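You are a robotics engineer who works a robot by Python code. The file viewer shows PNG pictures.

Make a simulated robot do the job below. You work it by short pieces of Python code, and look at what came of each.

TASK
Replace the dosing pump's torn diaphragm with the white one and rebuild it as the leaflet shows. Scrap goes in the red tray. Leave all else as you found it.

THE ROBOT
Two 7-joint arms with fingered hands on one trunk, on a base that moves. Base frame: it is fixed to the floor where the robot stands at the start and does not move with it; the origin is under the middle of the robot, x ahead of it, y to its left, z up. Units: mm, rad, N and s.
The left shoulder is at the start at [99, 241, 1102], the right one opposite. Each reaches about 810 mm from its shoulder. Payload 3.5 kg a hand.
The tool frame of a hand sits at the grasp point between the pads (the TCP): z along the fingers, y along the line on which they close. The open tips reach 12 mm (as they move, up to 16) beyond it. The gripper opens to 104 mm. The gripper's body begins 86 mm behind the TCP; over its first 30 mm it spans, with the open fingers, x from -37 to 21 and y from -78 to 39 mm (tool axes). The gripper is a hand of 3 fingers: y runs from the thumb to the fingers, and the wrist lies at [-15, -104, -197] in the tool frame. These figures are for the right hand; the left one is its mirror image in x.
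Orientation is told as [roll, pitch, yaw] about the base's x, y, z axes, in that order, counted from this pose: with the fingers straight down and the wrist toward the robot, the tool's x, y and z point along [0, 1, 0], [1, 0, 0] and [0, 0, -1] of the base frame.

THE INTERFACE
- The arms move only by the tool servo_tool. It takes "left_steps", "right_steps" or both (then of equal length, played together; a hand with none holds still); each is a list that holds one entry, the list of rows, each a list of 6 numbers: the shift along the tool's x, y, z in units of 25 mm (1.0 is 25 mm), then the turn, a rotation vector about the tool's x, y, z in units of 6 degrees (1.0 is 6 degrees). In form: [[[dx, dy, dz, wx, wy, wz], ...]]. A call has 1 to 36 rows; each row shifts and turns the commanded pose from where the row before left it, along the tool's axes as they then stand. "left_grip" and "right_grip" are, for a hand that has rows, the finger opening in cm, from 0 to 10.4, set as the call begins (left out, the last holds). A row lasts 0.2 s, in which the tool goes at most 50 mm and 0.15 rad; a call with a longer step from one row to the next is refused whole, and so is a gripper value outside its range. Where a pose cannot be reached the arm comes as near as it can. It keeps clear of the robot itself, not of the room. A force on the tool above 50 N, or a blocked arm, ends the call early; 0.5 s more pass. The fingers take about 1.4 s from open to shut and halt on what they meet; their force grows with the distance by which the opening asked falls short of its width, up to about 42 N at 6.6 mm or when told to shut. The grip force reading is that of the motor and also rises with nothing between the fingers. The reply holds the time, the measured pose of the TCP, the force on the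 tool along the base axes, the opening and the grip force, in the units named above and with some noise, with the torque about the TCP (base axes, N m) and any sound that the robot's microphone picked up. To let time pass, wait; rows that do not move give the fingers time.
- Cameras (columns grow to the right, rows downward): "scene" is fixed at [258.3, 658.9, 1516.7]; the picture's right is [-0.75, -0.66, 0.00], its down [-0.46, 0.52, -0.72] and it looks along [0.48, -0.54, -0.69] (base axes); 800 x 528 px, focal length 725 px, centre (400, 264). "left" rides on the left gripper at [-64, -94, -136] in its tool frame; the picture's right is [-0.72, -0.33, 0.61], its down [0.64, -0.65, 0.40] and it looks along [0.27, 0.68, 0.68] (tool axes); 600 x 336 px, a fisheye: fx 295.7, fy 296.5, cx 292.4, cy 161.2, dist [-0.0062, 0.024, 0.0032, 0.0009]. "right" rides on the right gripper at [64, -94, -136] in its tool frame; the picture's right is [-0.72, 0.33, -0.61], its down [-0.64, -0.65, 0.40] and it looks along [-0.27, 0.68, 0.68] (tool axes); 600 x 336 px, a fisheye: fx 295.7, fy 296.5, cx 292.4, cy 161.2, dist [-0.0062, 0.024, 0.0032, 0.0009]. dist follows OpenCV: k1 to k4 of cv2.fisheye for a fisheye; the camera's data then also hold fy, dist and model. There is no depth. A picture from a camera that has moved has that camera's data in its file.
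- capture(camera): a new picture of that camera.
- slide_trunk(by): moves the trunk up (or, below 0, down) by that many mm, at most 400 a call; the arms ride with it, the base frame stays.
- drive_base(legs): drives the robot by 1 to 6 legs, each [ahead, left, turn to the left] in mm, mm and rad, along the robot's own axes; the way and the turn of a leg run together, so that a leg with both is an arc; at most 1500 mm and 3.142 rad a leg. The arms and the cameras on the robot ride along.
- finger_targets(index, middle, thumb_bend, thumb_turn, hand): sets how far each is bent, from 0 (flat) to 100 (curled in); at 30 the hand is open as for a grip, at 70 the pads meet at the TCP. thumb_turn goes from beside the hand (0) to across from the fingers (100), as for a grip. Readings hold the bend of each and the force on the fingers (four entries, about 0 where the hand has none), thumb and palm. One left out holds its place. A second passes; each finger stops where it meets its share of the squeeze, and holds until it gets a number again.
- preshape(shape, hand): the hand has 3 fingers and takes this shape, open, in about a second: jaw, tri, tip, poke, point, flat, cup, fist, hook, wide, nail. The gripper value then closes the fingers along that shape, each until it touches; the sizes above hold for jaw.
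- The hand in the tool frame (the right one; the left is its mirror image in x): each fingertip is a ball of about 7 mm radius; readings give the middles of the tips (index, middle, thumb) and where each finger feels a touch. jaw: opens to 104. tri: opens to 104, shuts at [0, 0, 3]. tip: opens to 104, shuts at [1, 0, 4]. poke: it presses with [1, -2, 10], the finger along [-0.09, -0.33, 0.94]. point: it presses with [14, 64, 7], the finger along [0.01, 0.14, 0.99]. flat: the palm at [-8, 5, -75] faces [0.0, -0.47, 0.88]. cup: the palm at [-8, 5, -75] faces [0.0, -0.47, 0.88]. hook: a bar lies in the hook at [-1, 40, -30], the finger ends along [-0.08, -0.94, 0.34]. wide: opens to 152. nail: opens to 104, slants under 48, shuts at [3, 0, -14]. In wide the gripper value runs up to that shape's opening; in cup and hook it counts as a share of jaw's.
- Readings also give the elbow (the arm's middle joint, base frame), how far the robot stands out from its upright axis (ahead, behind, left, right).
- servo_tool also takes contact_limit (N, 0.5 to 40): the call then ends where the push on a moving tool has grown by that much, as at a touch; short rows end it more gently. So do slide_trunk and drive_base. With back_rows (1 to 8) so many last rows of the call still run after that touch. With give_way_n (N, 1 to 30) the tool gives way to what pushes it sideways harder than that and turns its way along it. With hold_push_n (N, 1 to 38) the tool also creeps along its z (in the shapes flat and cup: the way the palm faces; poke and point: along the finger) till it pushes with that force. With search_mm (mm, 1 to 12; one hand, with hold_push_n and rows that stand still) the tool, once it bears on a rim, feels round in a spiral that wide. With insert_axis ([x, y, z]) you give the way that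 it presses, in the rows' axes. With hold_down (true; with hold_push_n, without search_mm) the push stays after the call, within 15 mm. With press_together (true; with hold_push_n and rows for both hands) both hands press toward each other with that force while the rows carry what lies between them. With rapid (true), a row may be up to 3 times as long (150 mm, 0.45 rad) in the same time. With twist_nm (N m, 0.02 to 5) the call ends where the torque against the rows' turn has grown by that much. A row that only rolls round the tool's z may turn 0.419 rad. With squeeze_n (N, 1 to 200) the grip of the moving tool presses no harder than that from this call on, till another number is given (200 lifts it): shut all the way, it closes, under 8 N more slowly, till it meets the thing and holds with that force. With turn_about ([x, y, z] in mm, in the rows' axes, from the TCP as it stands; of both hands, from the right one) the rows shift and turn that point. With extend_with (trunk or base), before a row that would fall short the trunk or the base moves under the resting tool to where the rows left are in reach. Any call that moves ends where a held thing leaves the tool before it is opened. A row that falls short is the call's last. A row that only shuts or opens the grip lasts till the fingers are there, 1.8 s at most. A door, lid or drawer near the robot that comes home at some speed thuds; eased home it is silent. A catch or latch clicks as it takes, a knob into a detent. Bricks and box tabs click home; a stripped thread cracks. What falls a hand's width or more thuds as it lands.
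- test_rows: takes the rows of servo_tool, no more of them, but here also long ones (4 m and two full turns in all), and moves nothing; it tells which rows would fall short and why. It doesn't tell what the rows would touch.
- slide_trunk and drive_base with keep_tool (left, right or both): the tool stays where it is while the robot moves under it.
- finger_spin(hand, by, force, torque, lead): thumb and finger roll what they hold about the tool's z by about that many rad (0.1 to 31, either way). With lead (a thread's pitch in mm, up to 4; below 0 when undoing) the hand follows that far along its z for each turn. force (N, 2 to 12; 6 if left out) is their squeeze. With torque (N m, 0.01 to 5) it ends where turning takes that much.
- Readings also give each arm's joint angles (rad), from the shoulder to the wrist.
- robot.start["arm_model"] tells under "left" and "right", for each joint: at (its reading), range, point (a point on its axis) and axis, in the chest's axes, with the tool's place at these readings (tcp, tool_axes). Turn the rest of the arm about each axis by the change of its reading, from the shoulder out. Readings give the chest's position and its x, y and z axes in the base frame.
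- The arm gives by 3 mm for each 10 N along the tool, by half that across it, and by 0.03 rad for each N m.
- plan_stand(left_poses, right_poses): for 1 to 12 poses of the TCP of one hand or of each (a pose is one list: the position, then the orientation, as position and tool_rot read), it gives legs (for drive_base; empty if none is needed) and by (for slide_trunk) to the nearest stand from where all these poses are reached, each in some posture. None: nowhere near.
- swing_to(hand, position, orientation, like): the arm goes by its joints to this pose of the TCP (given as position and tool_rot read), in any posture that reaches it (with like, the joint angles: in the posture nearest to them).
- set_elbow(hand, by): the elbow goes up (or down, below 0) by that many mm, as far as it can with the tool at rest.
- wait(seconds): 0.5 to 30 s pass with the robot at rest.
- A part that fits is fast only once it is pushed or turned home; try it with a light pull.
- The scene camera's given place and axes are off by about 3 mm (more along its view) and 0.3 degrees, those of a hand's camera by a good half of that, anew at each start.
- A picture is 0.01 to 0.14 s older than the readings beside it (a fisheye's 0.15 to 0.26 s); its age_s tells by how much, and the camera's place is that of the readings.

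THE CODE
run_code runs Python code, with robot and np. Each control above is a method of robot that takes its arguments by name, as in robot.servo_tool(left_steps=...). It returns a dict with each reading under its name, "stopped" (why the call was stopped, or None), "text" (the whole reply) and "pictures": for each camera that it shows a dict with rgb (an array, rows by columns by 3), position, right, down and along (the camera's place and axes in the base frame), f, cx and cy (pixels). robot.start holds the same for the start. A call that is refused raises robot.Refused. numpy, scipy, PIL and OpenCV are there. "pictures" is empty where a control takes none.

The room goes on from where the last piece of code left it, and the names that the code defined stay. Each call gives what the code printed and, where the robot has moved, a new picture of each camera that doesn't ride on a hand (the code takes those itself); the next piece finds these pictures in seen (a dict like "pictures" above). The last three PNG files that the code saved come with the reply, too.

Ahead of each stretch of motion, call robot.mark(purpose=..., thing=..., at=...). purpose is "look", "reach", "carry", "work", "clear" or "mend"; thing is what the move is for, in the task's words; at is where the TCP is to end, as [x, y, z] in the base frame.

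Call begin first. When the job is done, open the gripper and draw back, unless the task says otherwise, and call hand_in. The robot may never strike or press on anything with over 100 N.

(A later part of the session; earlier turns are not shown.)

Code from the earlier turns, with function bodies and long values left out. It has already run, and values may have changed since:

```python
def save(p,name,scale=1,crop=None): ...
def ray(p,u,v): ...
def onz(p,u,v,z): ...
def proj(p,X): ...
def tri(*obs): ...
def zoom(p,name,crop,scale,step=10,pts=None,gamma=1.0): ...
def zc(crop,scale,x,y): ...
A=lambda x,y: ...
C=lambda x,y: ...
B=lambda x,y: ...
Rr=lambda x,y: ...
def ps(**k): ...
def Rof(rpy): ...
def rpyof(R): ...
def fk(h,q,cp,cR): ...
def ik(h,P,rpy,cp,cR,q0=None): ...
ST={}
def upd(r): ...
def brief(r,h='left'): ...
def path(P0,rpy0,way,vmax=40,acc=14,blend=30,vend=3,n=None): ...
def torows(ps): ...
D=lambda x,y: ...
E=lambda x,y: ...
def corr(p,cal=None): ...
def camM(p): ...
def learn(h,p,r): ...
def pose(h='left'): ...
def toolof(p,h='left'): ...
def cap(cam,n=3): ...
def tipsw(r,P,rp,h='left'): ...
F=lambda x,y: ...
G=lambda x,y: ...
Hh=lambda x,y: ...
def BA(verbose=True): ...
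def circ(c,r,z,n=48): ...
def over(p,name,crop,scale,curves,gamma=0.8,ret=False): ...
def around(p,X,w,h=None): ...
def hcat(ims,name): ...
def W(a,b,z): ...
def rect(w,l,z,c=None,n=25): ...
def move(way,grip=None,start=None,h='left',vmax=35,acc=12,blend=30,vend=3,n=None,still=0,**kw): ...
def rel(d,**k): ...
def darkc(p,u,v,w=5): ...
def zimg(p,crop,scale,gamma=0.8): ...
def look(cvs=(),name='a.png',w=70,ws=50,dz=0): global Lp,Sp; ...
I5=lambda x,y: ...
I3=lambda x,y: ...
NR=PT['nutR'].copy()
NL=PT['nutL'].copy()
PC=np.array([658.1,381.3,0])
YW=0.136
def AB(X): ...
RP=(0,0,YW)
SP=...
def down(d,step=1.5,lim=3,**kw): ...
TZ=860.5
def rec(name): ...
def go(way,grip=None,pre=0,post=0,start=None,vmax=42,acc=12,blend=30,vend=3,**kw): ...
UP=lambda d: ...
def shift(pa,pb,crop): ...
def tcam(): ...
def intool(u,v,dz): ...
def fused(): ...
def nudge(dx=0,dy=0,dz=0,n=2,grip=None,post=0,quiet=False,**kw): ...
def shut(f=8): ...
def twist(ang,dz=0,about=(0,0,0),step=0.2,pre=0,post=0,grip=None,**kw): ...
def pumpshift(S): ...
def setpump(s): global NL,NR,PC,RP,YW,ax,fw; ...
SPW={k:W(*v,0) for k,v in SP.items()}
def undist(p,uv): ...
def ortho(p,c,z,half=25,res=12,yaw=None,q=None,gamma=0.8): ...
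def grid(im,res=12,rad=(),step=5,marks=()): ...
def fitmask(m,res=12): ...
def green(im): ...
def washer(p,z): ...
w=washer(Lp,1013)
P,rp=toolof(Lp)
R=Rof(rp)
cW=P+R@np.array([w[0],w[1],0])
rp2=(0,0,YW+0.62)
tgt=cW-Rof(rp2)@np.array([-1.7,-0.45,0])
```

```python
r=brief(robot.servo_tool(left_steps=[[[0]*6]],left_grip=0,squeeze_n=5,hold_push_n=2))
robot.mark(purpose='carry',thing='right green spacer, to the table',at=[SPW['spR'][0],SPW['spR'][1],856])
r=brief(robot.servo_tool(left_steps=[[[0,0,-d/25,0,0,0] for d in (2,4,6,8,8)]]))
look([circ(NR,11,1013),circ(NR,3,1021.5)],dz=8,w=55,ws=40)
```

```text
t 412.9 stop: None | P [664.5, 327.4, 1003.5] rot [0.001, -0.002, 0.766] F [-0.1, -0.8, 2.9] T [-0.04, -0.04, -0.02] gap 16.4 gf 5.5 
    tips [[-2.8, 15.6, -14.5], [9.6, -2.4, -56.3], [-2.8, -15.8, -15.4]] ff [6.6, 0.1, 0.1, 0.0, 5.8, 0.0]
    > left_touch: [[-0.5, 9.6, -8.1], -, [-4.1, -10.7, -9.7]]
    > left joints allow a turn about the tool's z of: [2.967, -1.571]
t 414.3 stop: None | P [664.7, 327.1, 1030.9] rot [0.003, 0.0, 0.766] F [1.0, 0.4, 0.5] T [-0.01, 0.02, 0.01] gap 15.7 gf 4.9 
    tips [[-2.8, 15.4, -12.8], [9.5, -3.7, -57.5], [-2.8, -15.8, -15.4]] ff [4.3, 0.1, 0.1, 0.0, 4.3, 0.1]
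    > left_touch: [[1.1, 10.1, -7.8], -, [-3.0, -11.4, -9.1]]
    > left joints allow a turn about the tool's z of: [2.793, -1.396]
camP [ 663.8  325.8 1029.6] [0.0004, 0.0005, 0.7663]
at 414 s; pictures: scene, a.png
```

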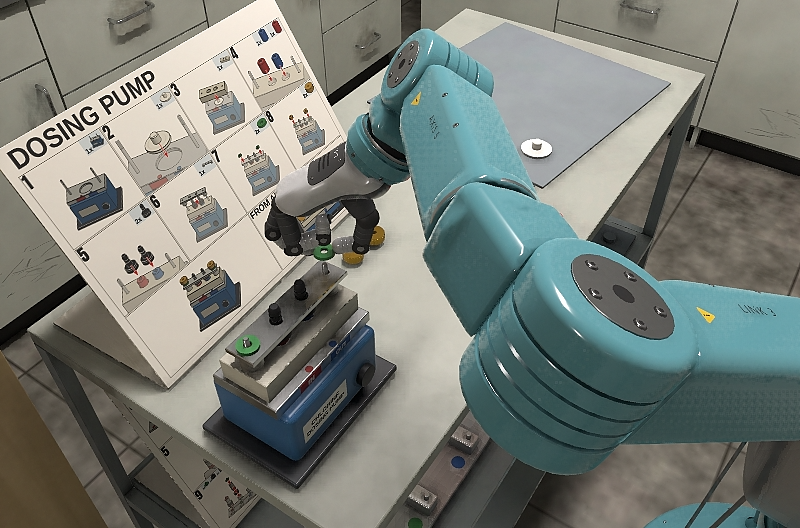

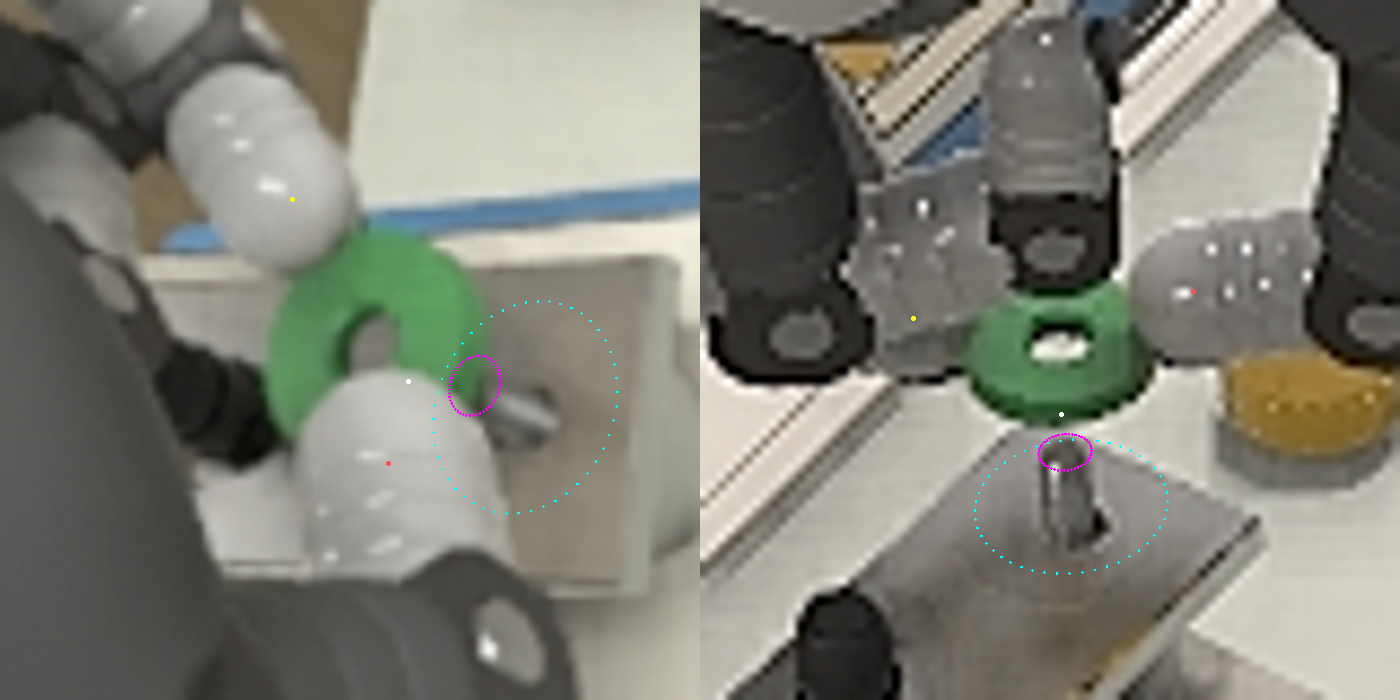

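```python
SP.update({'spR':(74,-172),'spL':(74,-136),'nozR':(12,-245),'nozL':(12,-207),'valR':(12,-169),'valL':(12,-131)})
for k in ('spR','spL','nozR','nozL','valR','valL'): SPW[k]=W(*SP[k],0)
HELDW=Lp
tg=SPW['spR']
r=go([(W(35,-150,1045),(0,0,0.4)),(tg+[0,0,940],RP),(tg+[0,0,864],RP)],start=fused(),blend=[60,50],vmax=36)
r=down(15,1.5,3)
look([circ(tg,11,TZ+5)],dz=8,w=55,ws=40)
```

```text
t 417.2 stop: None | P [754.3, 223.6, 864.7] rot [-0.002, -0.001, 0.151] F [0.2, 0.0, 0.4] T [0.02, 0.02, -0.02] gap 16.6 gf 5.3 
    tips [[-2.8, 15.2, -14.3], [9.5, -2.9, -57.5], [-2.8, -16.3, -15.2]] ff [4.8, 0.0, 0.1, 0.0, 5.0, 0.1]
    > left_touch: [[1.0, 9.4, -9.5], -, [-1.5, -10.7, -7.6]]
    > left joints allow a turn about the tool's z of: [0.524, -0.873]
    rows 12 camP [753.9 222.4 863.8] [-0.0018, 0.0001, 0.1494] q [-0.92, 2.368, 0.831, 1.717, 1.124, -0.826, 1.34]
t 419.6 stop: stopped in row 9 (left hand): the force on the tool changed by as much as was asked; the commanded pose now lies on the row's line, as far along as the tool got | P [756.5, 223.2, 854.9] rot [-0.002, -0.001, 0.152] F [0.3, -1.2, 1.2] T [-0.03, 0.02, -0.02] gap 15.6 gf 5.2 
    tips [[-2.3, 15.6, -12.3], [9.5, -2.9, -57.5], [-2.5, -15.8, -15.0]] ff [4.5, 0.0, 0.0, 0.0, 4.8, 0.0]
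    > left_touch: [[-0.3, 10.3, -8.6], -, [-3.4, -10.7, -9.0]]
    > left joints allow a turn about the tool's z of: [0.349, -0.873]
    > stopped in row 9 (left hand): the force on the tool changed by as much as was asked; the commanded pose now lies on the row's line, as far along as the tool got
    camP [756.  222.2 853.4] [-0.0029, 0.002, 0.1498]
camP [756.  222.2 853.4] [-0.0029, 0.002, 0.1498]
at 420 s; pictures: scene, a.png
```

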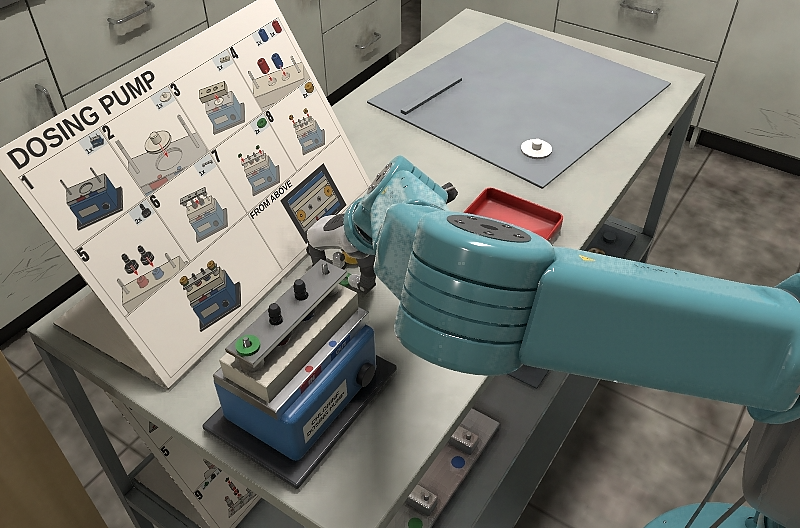

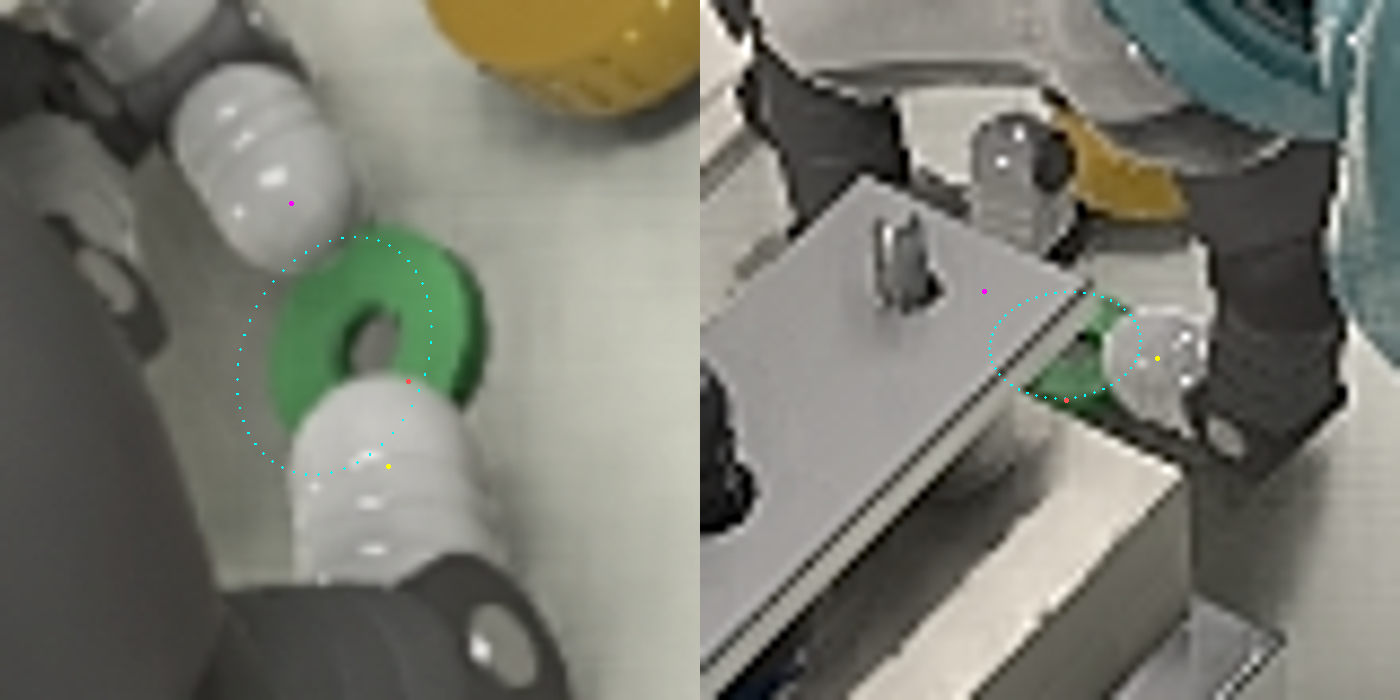

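```python
rec('spR')
SP.update({'spL':(82,-297),'nozR':(55,-440),'nozL':(55,-405),'valR':(55,-370),'valL':(55,-335),'bar':(8,-190),'head':(-72,-190)})
for k in ('spL','nozR','nozL','valR','valL','bar','head'): SPW[k]=W(*SP[k],0)
def test(way,start=None,**k):
    P,rp=start or fused();way=[(P+w[0] if len(w)>2 else w[0],w[1]) for w in way]
    print(robot.test_rows(left_steps=[[[float(x) for x in r_] for r_ in torows(path(P,rp,way,**k))]])['text'].split('\n')[0:3])
rp2=(0,0,YW+0.62);tgt=NL-Rof(rp2)@np.array([-2.0,-0.4,0])
way=[UP(110),(W(30,-130,1065),(0,0,0.3)),(np.r_[tgt[:2],1060],rp2),(np.r_[tgt[:2],1013],rp2)]
robot.mark(purpose='reach',thing='left green spacer',at=[tgt[0],tgt[1],1003])
r=go(way,grip=2.8,pre=2,start=fused(),blend=[60,50,28],vmax=40)
look([circ(NL,11,1013),circ(NL,3,1021.5)],dz=4,w=55,ws=40)
P,rp=toolof(Lp);hcat([grid(ortho(Lp,P,1013,yaw=rp[2]),rad=((-2,-0.4,11),(-2,-0.4,4))),grid(ortho(Sp,NL,1013),rad=(11,4))],'b.png')
```

```text
t 424.4 stop: None | P [650.4, 443.5, 1013.9] rot [0.005, 0.002, 0.761] F [0.5, -0.3, 0.0] T [0.04, 0.01, 0.01] gap 27.9 gf 0.0 
    tips [[-2.4, 20.7, -13.5], [8.7, -3.9, -46.8], [-1.7, -22.4, -15.2]] ff [0.0, 0.0, 0.0, 0.0, 0.1, 0.0]
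    > left joints allow a turn about the tool's z of: [2.269, -1.92]
    rows 18 camP [ 649.3  443.5 1013.1] [0.0045, 0.0007, 0.7595] q [-0.288, 1.857, 0.696, 1.808, 1.253, -1.422, 1.194]
camP [ 649.3  443.5 1013.1] [0.0045, 0.0007, 0.7595]
at 424 s; pictures: scene, a.png, b.png
```

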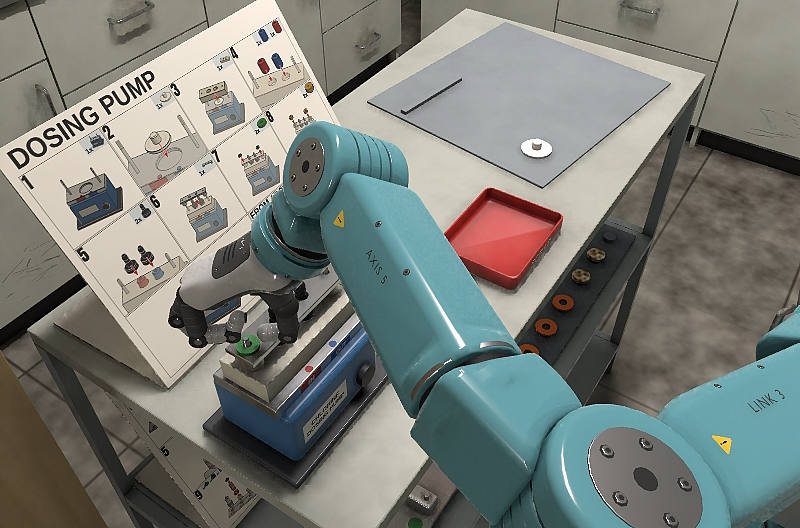

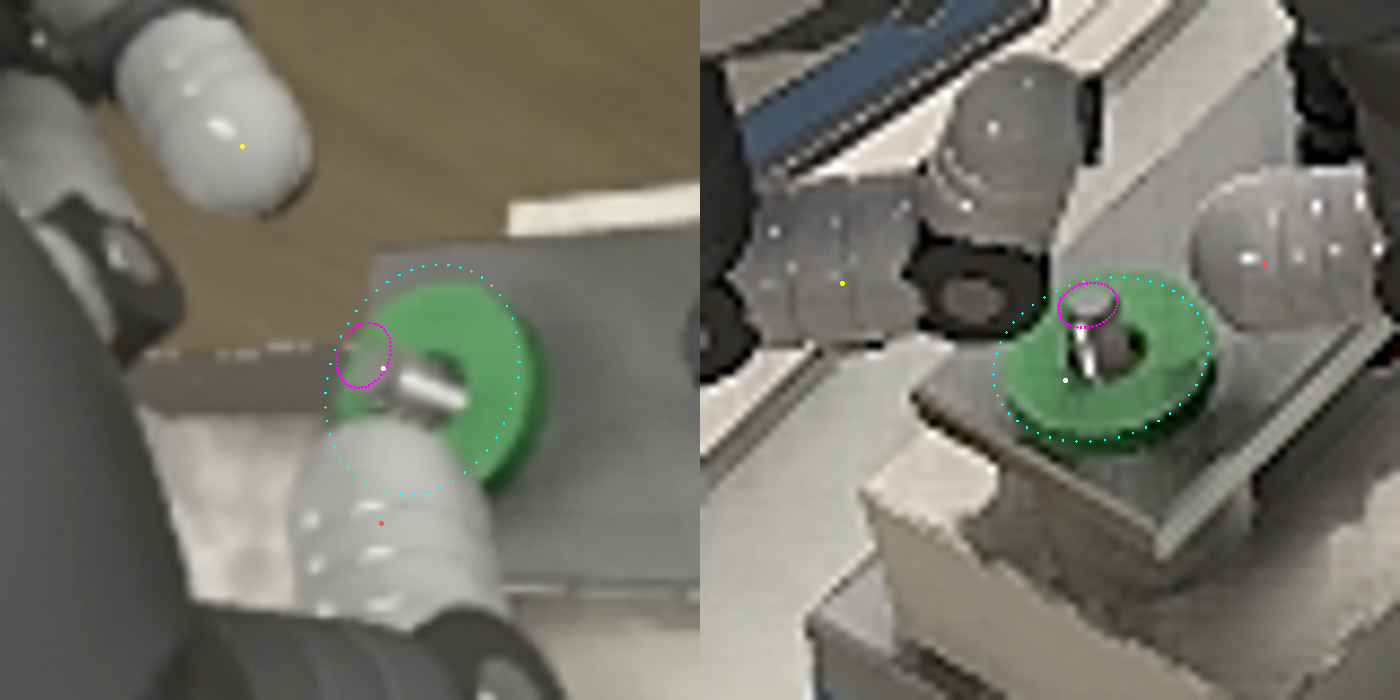

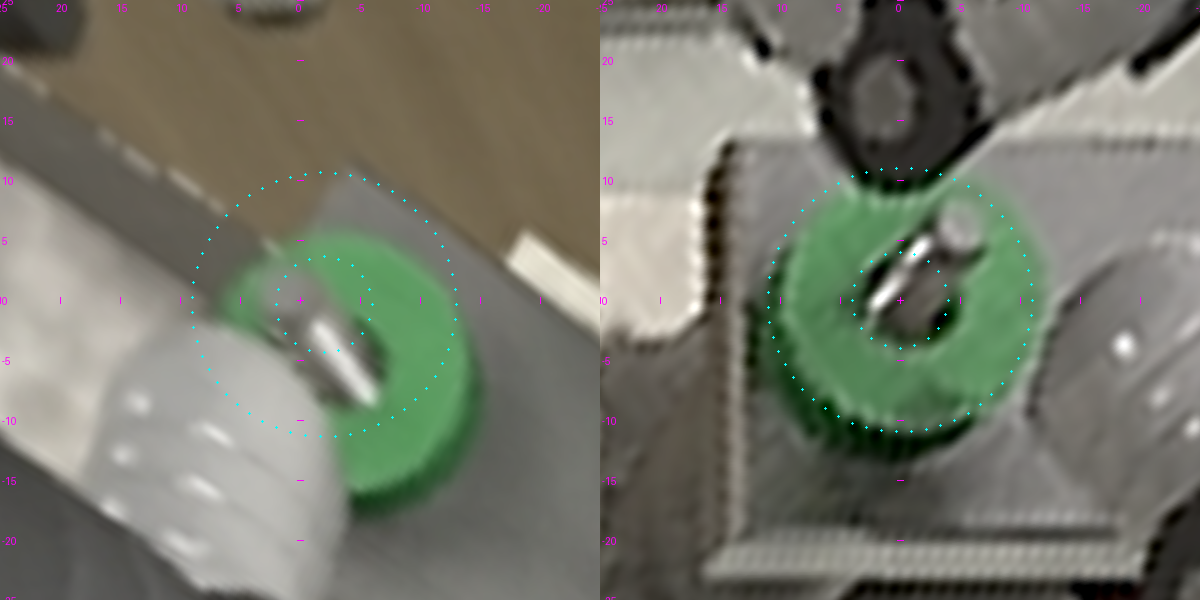

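```python
r=nudge(-1.1,-4.2,-2,n=3)
Lp=cap('left');P,rp=toolof(Lp);print(P)
hcat([grid(ortho(Lp,P,1013,yaw=rp[2]),rad=((-2,-0.4,11),(-2,-0.4,4)))],'b.png')
```

```text
t 425.1 stop: None | P [646.9, 439.7, 1011.8] rot [0.005, 0.0, 0.761] F [-0.7, -0.5, 0.6] T [0.02, -0.03, -0.02] gap 27.9 gf 0.1 
    tips [[-2.4, 20.7, -13.5], [8.7, -3.9, -46.8], [-1.7, -22.4, -15.2]] ff [0.0, 0.0, 0.1, 0.0, 0.0, 0.0]
    > left joints allow a turn about the tool's z of: [2.443, -1.92]
[ 646.37  439.58 1012.03]
at 425 s; pictures: scene, b.png
```

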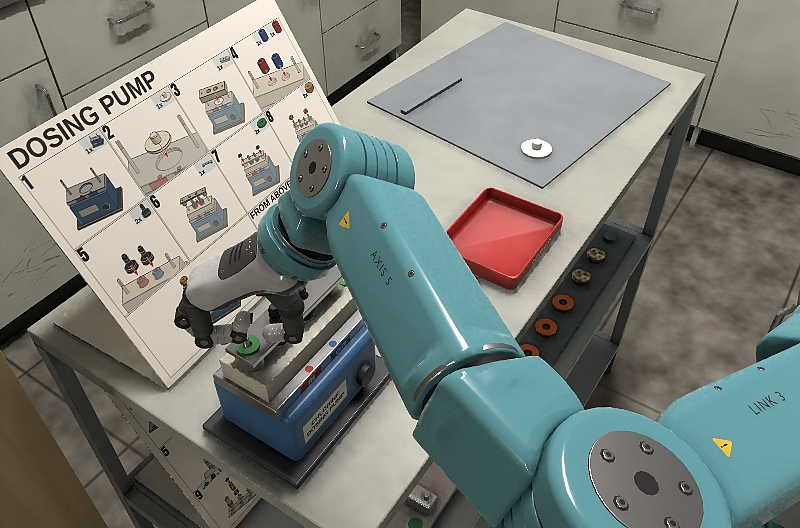

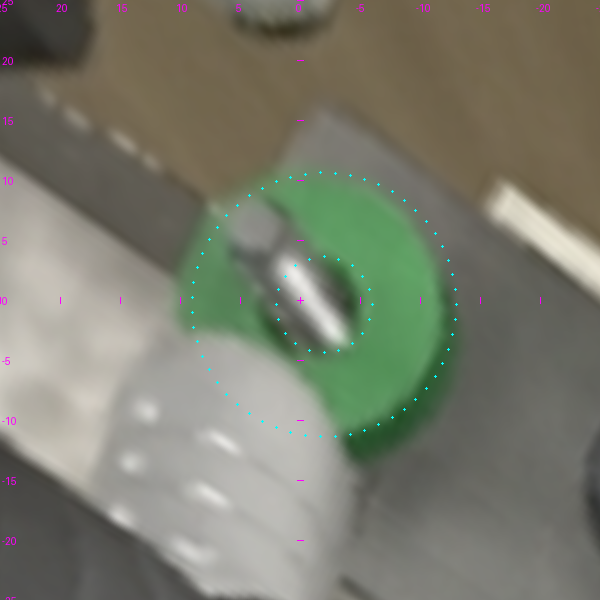

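```python
r=down(13,1.5,3)
print(r['text'][-10:])
if r['stopped']:
    r=brief(robot.servo_tool(left_steps=[[[0]*6]],left_grip=0,squeeze_n=5,hold_push_n=2))
    if 13<r['left_finger_gap']<21:
        robot.mark(purpose='carry',thing='left green spacer, to the table',at=[SPW['spL'][0],SPW['spL'][1],855])
        r=brief(robot.servo_tool(left_steps=[[[0,0,-d/25,0,0,0] for d in (2,4,6,8,8)]]))
look([circ(NL,3,1021.5)],dz=8,w=55,ws=40)
```

```text
t 427.4 stop: stopped in row 9 (left hand): the force on the tool changed by as much as was asked; the commanded pose now lies on the row's line, as far along as the tool got | P [648.3, 439.4, 1004.0] rot [0.005, 0.0, 0.761] F [-0.2, -0.3, 1.5] T [0.01, -0.01, -0.02] gap 28.2 gf 0.0 
    tips [[-2.0, 21.0, -15.0], [8.7, -3.9, -46.8], [-1.7, -22.4, -15.2]] ff [1.2, 0.0, 0.1, 0.1, 0.0, 0.0]
    > left_touch: [[-6.2, 16.4, -6.0], -, -]
    > left joints allow a turn about the tool's z of: [2.443, -1.92]
    > stopped in row 9 (left hand): the force on the tool changed by as much as was asked; the commanded pose now lies on the row's line, as far along as the tool got
    camP [ 647.4  437.9 1002.3] [0.0039, 0.001, 0.7612]
e tool got
t 428.7 stop: None | P [647.4, 439.5, 1005.2] rot [0.005, 0.0, 0.761] F [2.9, 0.7, 1.1] T [-0.01, 0.03, -0.04] gap 17.9 gf 5.4 
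    tips [[-3.0, 17.6, -14.0], [9.1, -4.5, -49.2], [-3.2, -16.0, -15.2]] ff [4.5, 0.1, 0.0, 0.1, 2.6, 0.0]
    > left_touch: [[-0.7, 12.1, -7.8], -, [-2.7, -9.8, -10.9]]
    > left joints allow a turn about the tool's z of: [2.443, -1.92]
t 430.3 stop: None | P [646.1, 440.8, 1029.1] rot [0.005, 0.002, 0.761] F [-0.3, 0.6, 0.6] T [-0.03, -0.03, 0.05] gap 16.2 gf 3.0 
    tips [[-3.6, 15.0, -14.1], [8.5, -2.9, -55.5], [-2.0, -15.5, -14.7]] ff [2.1, 0.0, 0.1, 0.1, 2.1, 0.0]
    > left_touch: [[0.5, 11.1, -6.4], -, [-1.3, -10.0, -8.8]]
    > left joints allow a turn about the tool's z of: [2.269, -1.745]
camP [ 644.8  438.6 1029.3] [0.0027, 0.002, 0.7594]
at 430 s; pictures: scene, a.png
```

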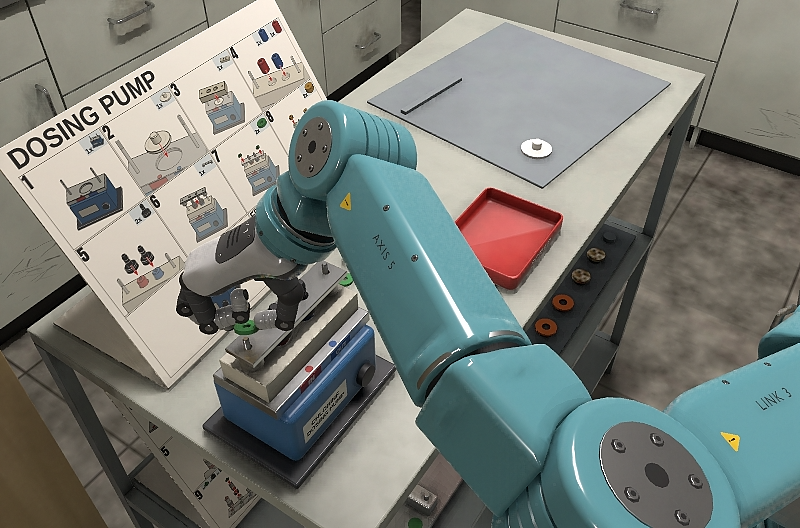

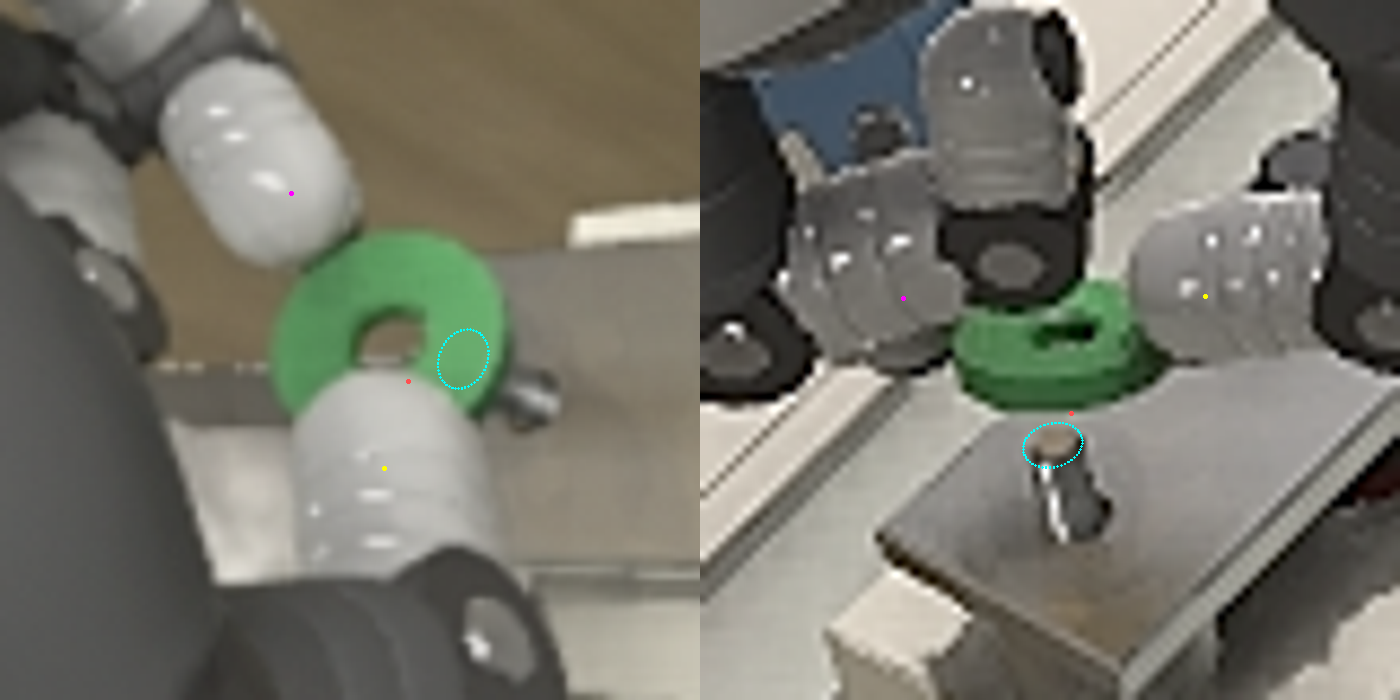

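```python
tg=SPW['spL']
way=[UP(22),(W(45,-170,1050),(0,0,0.3)),(tg+[0,0,945],RP),(tg+[0,0,866],RP)]
test(way,blend=[18,70,50],vmax=36)
r=go(way,start=fused(),blend=[18,70,50],vmax=36)
r=down(16,1.5,3)
look([circ(tg,11,TZ+5)],dz=8,w=55,ws=40)
```

```text
['left hand would fall short: row 14, 16 (row 14: joint 1, 2 at its end (1 is at the shoulder); short by 21.0 mm and 0.0 rad; another posture of the arm reaches the last pose; with extend_with the robot looks for a place from which the rows are in reach)', 'left fingertips at the last pose, as now bent (base frame): [[798.0, 99.0, 882.0], [779.0, 109.0, 924.0], [767.0, 96.0, 883.0]]']
t 433.8 stop: None | P [777.9, 109.5, 936.6] rot [-0.002, -0.008, 0.142] F [-0.4, 0.7, 0.8] T [0.0, -0.01, -0.04] gap 14.8 gf 2.9 
    tips [[-3.5, 14.9, -12.5], [9.5, -3.4, -52.9], [-2.0, -15.5, -14.7]] ff [2.4, 0.1, 0.0, 0.0, 2.3, 0.0]
    > left_touch: [[-0.5, 10.1, -7.0], -, [-1.7, -10.4, -7.2]]
    > left hand out of reach, approached as far as the arm can: row 15 (row 15: joint 1, 2 at its end (1 is at the shoulder); short by 28.0 mm and 0.0 rad)
    > left joints allow a turn about the tool's z of: [1.222, 0.0]
    rows 18 camP [777.6 107.1 934.1] [-0.0018, -0.0081, 0.1395] q [-1.168, 2.56, 1.419, 1.585, 1.103, -1.264, 1.25]
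t 436.4 stop: None | P [777.8, 109.0, 919.8] rot [-0.002, -0.008, 0.142] F [-0.6, -0.4, 0.0] T [-0.01, 0.01, -0.01] gap 14.8 gf 3.0 
    tips [[-3.5, 14.9, -12.5], [9.5, -3.4, -52.9], [-2.0, -15.5, -14.7]] ff [2.5, 0.1, 0.0, 0.0, 2.5, 0.1]
    > left_touch: [[0.3, 9.7, -6.8], -, [-1.9, -10.2, -7.4]]
    > left joints allow a turn about the tool's z of: [1.222, 0.0]
    camP [775.8 108.  919.1] [-0.0024, -0.0076, 0.1413]
camP [775.8 108.  919.1] [-0.0024, -0.0076, 0.1413]
at 436 s; pictures: scene, a.png
```

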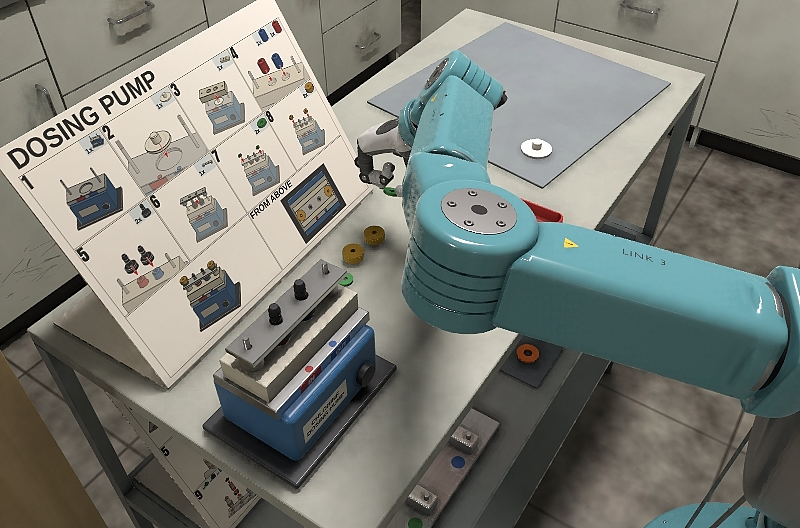

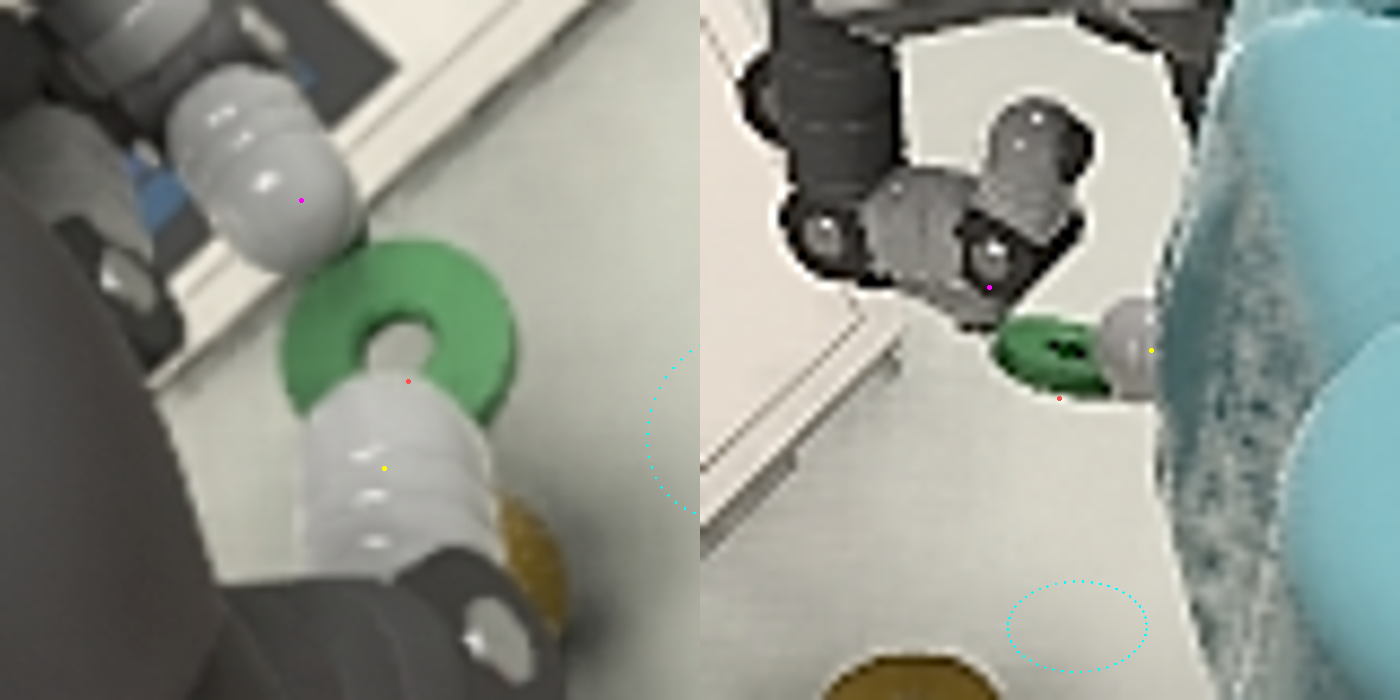

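```python
def test(way,start=None,**k):
    P,rp=start or fused();way=[(P+w[0] if len(w)>2 else w[0],w[1]) for w in way]
    t=robot.test_rows(left_steps=[[[float(x) for x in r_] for r_ in torows(path(P,rp,way,**k))]])['text'].split('\n')[0]
    ok=t.startswith('every row');
    if not ok: print(t)
    return ok
_go=go
def go(way,grip=None,pre=0,post=0,start=None,vmax=42,acc=12,blend=30,vend=3,**kw):
    start=start or fused()
    assert test(way,start,vmax=vmax,acc=acc,blend=blend,vend=vend),'rows fall short; nothing moved'
    return _go(way,grip=grip,pre=pre,post=post,start=start,vmax=vmax,acc=acc,blend=blend,vend=vend,**kw)
for dy in (0,-0.15,-0.3,-0.45):
    print(dy,test([(tg+[0,0,890],(0,0,YW+dy)),(tg+[0,0,850],None)],vmax=15))
cp=np.array(ST['chest position']);cR=np.array(ST['chest axes']).T
for k in ('spL','nozR','bar','head'):
  for q0 in ([1.7,0.7,-1.5,1.6,0.9,-1.2,1.1],):
    q,e,mg=ik('left',SPW[k]+[0,0,880],RP,cp,cR,q0);print(k,round(e,1),q,round(mg.min(),2),fk('left',q,cp,cR)[2][3].round())
for X in (NL,NR):
    q,e,mg=ik('left',X,RP,cp,cR,[1.7,1.1,-1.5,1.9,1.2,-1.3,0.8]);print(round(e,1),q,round(mg.min(),2),fk('left',q,cp,cR)[2][3].round())
```

```text
left hand would fall short: row 1, 2, 3, 4, 5 (row 1: joint 1, 2 at its end (1 is at the shoulder); short by 9.0 mm and 0.0 rad; another posture of the arm reaches the last pose; with extend_with the robot looks for a place from which the rows are in reach)
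0 False
left hand would fall short: row 4, 5, 7 (row 4: joint 1, 2 at its end (1 is at the shoulder); short by 12.0 mm and 0.035 rad; another posture of the arm reaches the last pose; with extend_with the robot looks for a place from which the rows are in reach)
-0.15 False
left hand would fall short: row 10 (row 10: joint 1, 2 at its end (1 is at the shoulder); short by 7.0 mm and 0.0 rad; another posture of the arm reaches the last pose; with extend_with the robot looks for a place from which the rows are in reach)
-0.3 False
-0.45 True
spL 0.0 [ 1.73  0.55 -1.55  1.55  0.91 -1.31  1.23] 0.7 [ 502.  319. 1083.]
nozR 0.0 [ 1.78  0.14 -1.63  1.3   0.94 -1.36  1.4 ] 0.54 [ 533.  198. 1094.]
bar 0.0 [ 1.69  0.98 -1.52  2.02  0.89 -1.33  1.26] 0.49 [ 421.  420. 1082.]
head 0.0 [ 1.75  1.09 -1.61  2.35  0.86 -1.44  1.46] 0.17 [ 396.  439. 1091.]
0.0 [ 1.86  1.46 -1.22  1.72  1.39 -1.39  0.4 ] 0.62 [ 291.  482. 1114.]
0.0 [ 2.03  1.29 -1.42  1.92  1.31 -1.44  0.78] 0.56 [ 339.  467. 1131.]
at 436 s; pictures: scene
```

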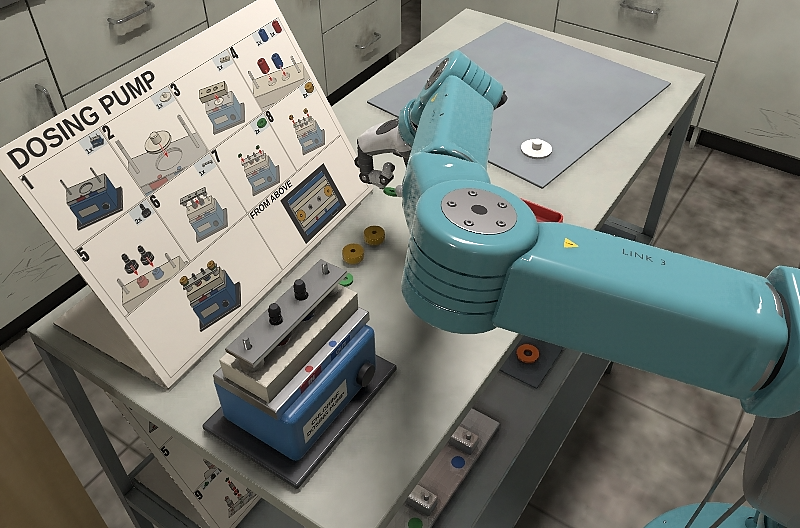

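```python
rpS=(0,0,YW-0.55)
r=go([(tg+[0,0,895],rpS),(tg+[0,0,866],None)],vmax=25,blend=15)
r=down(16,1.5,3)
look([circ(tg,11,TZ+5)],dz=8,w=55,ws=40)
```

```text
t 439.1 stop: None | P [783.1, 100.7, 866.7] rot [-0.003, 0.001, -0.404] F [0.2, -0.2, -0.5] T [-0.03, -0.01, -0.01] gap 14.9 gf 2.9 
    tips [[-3.5, 14.9, -12.5], [9.5, -3.4, -52.9], [-2.0, -15.5, -14.7]] ff [2.4, 0.0, 0.0, 0.0, 2.4, 0.1]
    > left_touch: [[-0.7, 10.9, -6.5], -, [-2.0, -9.6, -6.9]]
    > left joints allow a turn about the tool's z of: [0.349, -0.175]
    rows 11 camP [781.7  98.8 865.9] [-0.0045, 0.0018, -0.4034] q [-1.124, 2.55, 1.105, 1.489, 1.401, -0.689, 0.653]
t 441.8 stop: stopped in row 11 (left hand): the force on the tool changed by as much as was asked; the commanded pose now lies on the row's line, as far along as the tool got | P [781.9, 99.8, 855.3] rot [-0.003, 0.001, -0.404] F [-0.7, 0.3, 0.2] T [-0.02, 0.02, 0.03] gap 16.3 gf 2.9 
    tips [[-3.0, 16.2, -13.8], [9.5, -3.4, -52.9], [-1.8, -15.0, -16.3]] ff [2.3, 0.0, 0.1, 0.1, 2.0, 0.0]
    > left_touch: [[-2.1, 11.1, -7.8], -, [-0.2, -9.6, -7.3]]
    > left joints allow a turn about the tool's z of: [0.175, 0.0]
    > stopped in row 11 (left hand): the force on the tool changed by as much as was asked; the commanded pose now lies on the row's line, as far along as the tool got
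    camP [782.2  99.4 854.1] [-0.0035, 0.0027, -0.4039]
camP [782.2  99.4 854.1] [-0.0035, 0.0027, -0.4039]
at 442 s; pictures: scene, a.png
```

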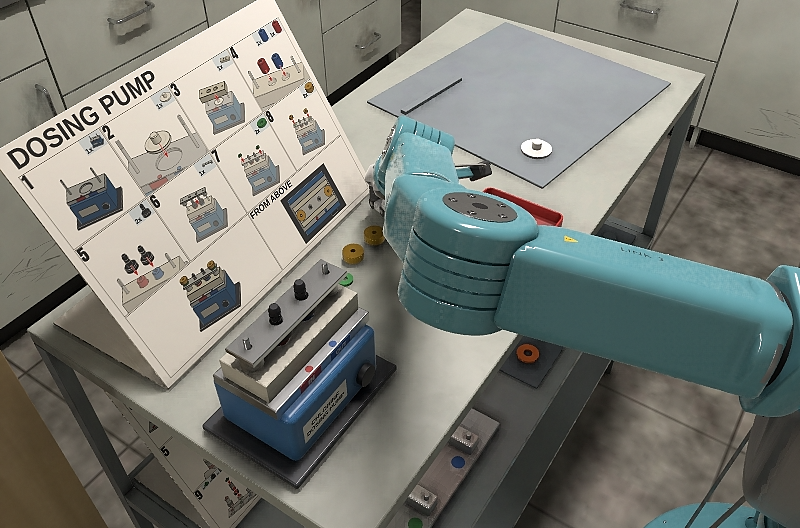

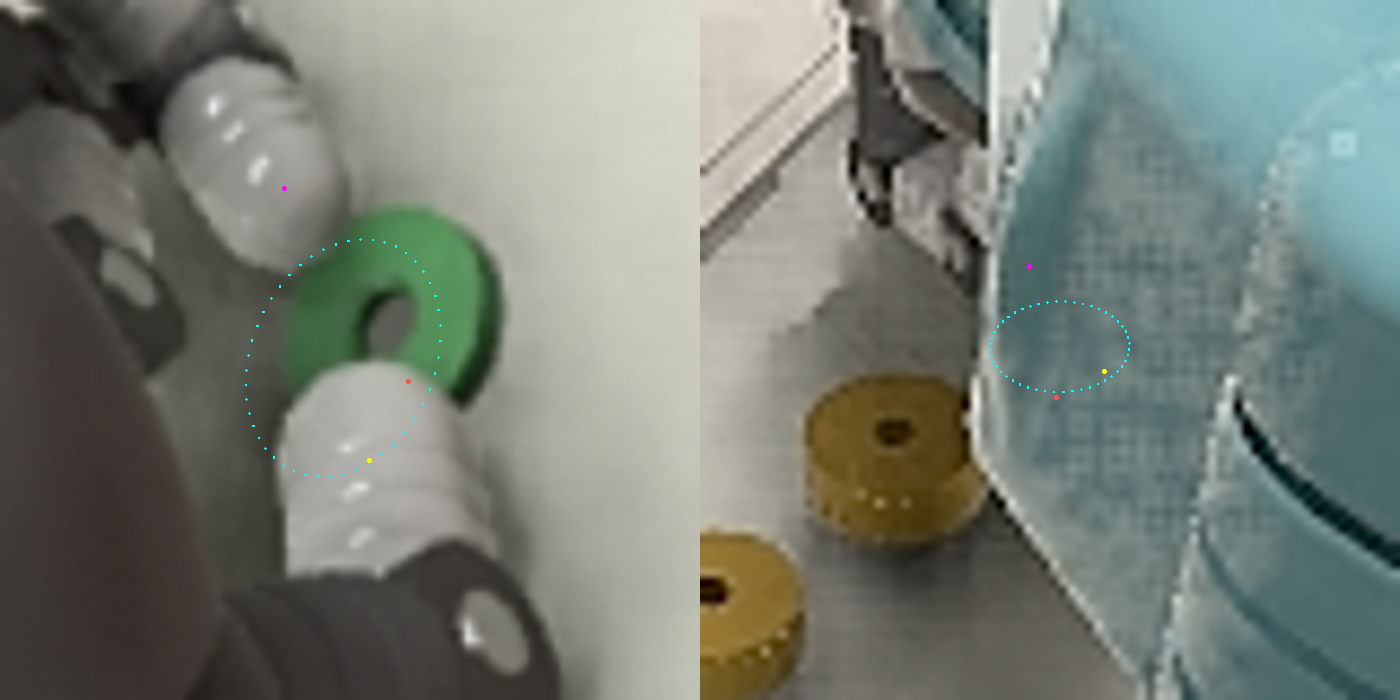

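```python
rec('spL')
q_now=np.array(ST['left_joint angles'])
def simswing(Pa,rpa,Pb,rpb,qb0=[1.8,1.3,-1.3,1.8,1.3,-1.4,0.6]):
    qa,e,_=ik('left',Pa,rpa,cp,cR,q_now);qb,e2,_=ik('left',Pb,rpb,cp,cR,qb0);print('qa',qa,round(e,1),'qb',qb,round(e2,1))
    for t in np.linspace(0,1,7):
        p,R,pts=fk('left',qa+(qb-qa)*t,cp,cR);print('  ',AB(p),rpyof(R).round(2),'elbow',pts[3].round(),'wrist',AB(pts[6]))
    return qb
simswing(tg+[0,0,1000],rpS,W(0,0,1085),RP)
simswing(W(20,-150,1080),RP,W(0,0,1085),RP)
simswing(W(0,-60,1090),RP,W(0,0,1085),RP)
simswing(W(0,0,1090),RP,W(0,0,1085),RP)
```

```text
qa [-0.91  2.55  1.2   1.45  1.66 -0.92  0.48] 0.0 qb [ 2.15  1.31 -1.38  1.74  1.41 -1.54  0.54] 0.0
   (82.0, -297.0, 1000.0) [-0.   -0.   -0.41] elbow [ 475.  332. 1203.] wrist (29.0, -246.8, 1153.3)
   (95.5, -80.4, 1112.1) [ 0.25 -0.1  -0.04] elbow [ 378.  388. 1270.] wrist (6.2, -86.7, 1256.3)
   (25.8, 96.2, 1157.7) [ 0.21 -0.17  0.31] elbow [ 277.  435. 1265.] wrist (-66.3, 63.4, 1296.5)
   (-39.6, 177.7, 1115.2) [ 0.03 -0.11  0.52] elbow [ 217.  469. 1207.] wrist (-124.9, 154.9, 1260.2)
   (-46.6, 157.4, 1053.8) [-0.12 -0.    0.5 ] elbow [ 221.  486. 1139.] wrist (-125.5, 163.8, 1203.9)
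   (-18.3, 77.7, 1041.0) [-0.15  0.04  0.32] elbow [ 272.  486. 1111.] wrist (-90.1, 103.8, 1192.6)
   (0.0, 0.0, 1085.0) [-0.   -0.    0.14] elbow [ 327.  470. 1141.] wrist (-71.4, 15.1, 1238.3)
qa [-0.48  2.23  1.02  1.8   1.56 -1.24  0.97] 0.0 qb [ 2.15  1.31 -1.38  1.74  1.41 -1.54  0.54] 0.0
   (20.0, -150.0, 1080.0) [-0.   -0.    0.14] elbow [ 375.  409. 1245.] wrist (-51.4, -134.9, 1233.3)
   (3.8, -10.2, 1122.4) [ 0.03 -0.08  0.39] elbow [ 296.  441. 1249.] wrist (-80.2, -20.7, 1269.6)
   (-33.0, 84.2, 1117.9) [-0.04 -0.07  0.55] elbow [ 240.  466. 1214.] wrist (-117.0, 70.9, 1264.8)
   (-51.4, 116.3, 1081.7) [-0.13 -0.01  0.58] elbow [ 223.  482. 1161.] wrist (-132.3, 117.7, 1230.9)
   (-41.0, 93.7, 1051.1) [-0.19  0.04  0.48] elbow [ 244.  488. 1120.] wrist (-116.9, 113.9, 1201.5)
   (-17.4, 43.8, 1051.4) [-0.16  0.04  0.3 ] elbow [ 287.  483. 1111.] wrist (-88.4, 71.7, 1203.1)
   (0.0, 0.0, 1085.0) [-0.   -0.    0.14] elbow [ 327.  470. 1141.] wrist (-71.4, 15.1, 1238.3)
qa [-0.21  2.04  0.77  1.81  1.63 -1.23  0.74] 0.0 qb [ 2.15  1.31 -1.38  1.74  1.41 -1.54  0.54] 0.0
   (-0.0, -60.0, 1090.0) [-0.   -0.    0.14] elbow [ 315.  445. 1231.] wrist (-71.4, -44.9, 1243.3)
   (-21.7, 30.8, 1100.9) [-0.02 -0.03  0.32] elbow [ 262.  465. 1213.] wrist (-100.0, 35.8, 1251.4)
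   (-42.0, 81.3, 1084.5) [-0.1  -0.01  0.42] elbow [ 234.  479. 1175.] wrist (-120.9, 90.2, 1234.5)
   (-45.2, 88.9, 1058.7) [-0.17  0.02  0.42] elbow [ 235.  487. 1136.] wrist (-121.7, 109.4, 1208.8)
   (-32.0, 64.8, 1044.5) [-0.19  0.04  0.34] elbow [ 261.  487. 1111.] wrist (-104.5, 95.3, 1194.9)
   (-13.5, 28.2, 1053.2) [-0.14  0.03  0.23] elbow [ 297.  481. 1113.] wrist (-82.9, 58.5, 1205.0)
   (0.0, 0.0, 1085.0) [-0.   -0.    0.14] elbow [ 327.  470. 1141.] wrist (-71.4, 15.1, 1238.3)
qa [-0.07  1.96  0.62  1.73  1.67 -1.22  0.55] 0.0 qb [ 2.15  1.31 -1.38  1.74  1.41 -1.54  0.54] 0.0
   (-0.0, 0.0, 1090.0) [-0.   -0.    0.14] elbow [ 292.  458. 1217.] wrist (-71.4, 15.1, 1243.3)
   (-24.9, 65.2, 1087.9) [-0.04 -0.01  0.29] elbow [ 252.  473. 1193.] wrist (-100.2, 76.3, 1239.6)
   (-40.6, 94.0, 1068.0) [-0.12  0.01  0.36] elbow [ 235.  483. 1158.] wrist (-115.8, 111.0, 1219.2)
   (-39.8, 88.6, 1046.9) [-0.17  0.04  0.35] elbow [ 243.  487. 1126.] wrist (-112.7, 115.7, 1197.9)
   (-26.7, 60.6, 1039.7) [-0.19  0.05  0.29] elbow [ 268.  486. 1108.] wrist (-96.4, 94.3, 1190.8)
   (-10.8, 25.7, 1052.7) [-0.13  0.03  0.2 ] elbow [ 301.  480. 1113.] wrist (-78.9, 56.5, 1205.1)
   (0.0, 0.0, 1085.0) [-0.   -0.    0.14] elbow [ 327.  470. 1141.] wrist (-71.4, 15.1, 1238.3)
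at 442 s; pictures: none, as the robot has not moved
```

```python
qb=simswing(tg+[0,0,1000],rpS,W(0,0,1120),RP)
robot.mark(purpose='reach',thing='clamp bar of the dosing pump',at=[PC[0],PC[1],1010])
r=go([UP(146)],grip=2.8,pre=2,vend=10)
r=brief(robot.swing_to(hand='left',position=[float(x) for x in W(0,0,1120)],orientation=[0,0,float(YW)],like=[float(x) for x in qb]))
print(r['left_joint angles'],r['left_elbow'])
r=brief(robot.preshape(shape='jaw',hand='left'))
look([rect(16,70,1008.5)],dz=-110,w=110,ws=100)
```

```text
qa [-0.91  2.55  1.2   1.45  1.66 -0.92  0.48] 0.0 qb [ 2.27  1.26 -1.41  1.66  1.44 -1.6   0.51] 0.0
   (82.0, -297.0, 1000.0) [-0.   -0.   -0.41] elbow [ 475.  332. 1203.] wrist (29.0, -246.8, 1153.3)
   (95.0, -71.0, 1120.6) [ 0.24 -0.11 -0.02] elbow [ 374.  390. 1271.] wrist (4.7, -78.2, 1264.2)
   (19.4, 109.7, 1166.0) [ 0.18 -0.18  0.35] elbow [ 270.  439. 1262.] wrist (-73.4, 78.1, 1304.7)
   (-45.0, 186.9, 1118.5) [-0.02 -0.1   0.55] elbow [ 215.  472. 1198.] wrist (-131.2, 169.6, 1263.7)
   (-44.8, 158.1, 1060.0) [-0.18  0.01  0.5 ] elbow [ 228.  487. 1132.] wrist (-124.3, 173.0, 1209.3)
   (-13.3, 73.9, 1060.1) [-0.19  0.04  0.31] elbow [ 286.  483. 1113.] wrist (-84.3, 106.6, 1210.8)
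   (0.0, 0.0, 1120.0) [-0.   -0.    0.14] elbow [ 336.  463. 1158.] wrist (-71.4, 15.1, 1273.3)
t 444.4 stop: None | P [781.1, 101.7, 1000.8] rot [-0.003, 0.001, -0.404] F [0.5, -0.4, 0.5] T [0.03, -0.03, 0.01] gap 27.4 gf 0.1 
    tips [[-1.6, 21.5, -14.0], [8.4, -3.2, -47.1], [-1.7, -22.3, -15.4]] ff [0.0, 0.1, 0.1, 0.0, 0.0, 0.1]
    > left joints allow a turn about the tool's z of: [0.524, -0.349]
    rows 8 camP [781.2  99.5 999.1] [-0.0034, 0.0018, -0.404] q [-0.918, 2.545, 1.22, 1.44, 1.66, -0.929, 0.469]
t 450.2 stop: None | P [658.5, 382.2, 1119.2] rot [-0.004, 0.001, 0.141] F [-0.7, 0.7, -0.6] T [-0.02, -0.04, -0.02] gap 27.4 gf 0.1 
    tips [[-1.6, 21.5, -14.0], [8.4, -3.2, -47.1], [-1.7, -22.3, -15.4]] ff [0.1, 0.1, 0.1, 0.0, 0.1, 0.0]
[2.164, 1.248, -1.285, 1.651, 1.408, -1.635, 0.503] [342.7, 462.1, 1150.4]
t 451.1 stop: None | P [658.7, 382.2, 1119.1] rot [-0.004, 0.001, 0.141] F [-0.6, -0.5, -0.6] T [-0.02, 0.02, 0.02] gap 93.4 gf 0.1 
    tips [[-5.6, 57.6, 2.8], [10.3, 52.4, 5.0], [-1.3, -58.6, 1.9]] ff [0.1, 0.0, 0.0, 0.0, 0.0, 0.0]
camP [ 657.1  381.  1118.4] [-0.0039, 0.0002, 0.1405]
at 452 s; pictures: scene, a.png
```

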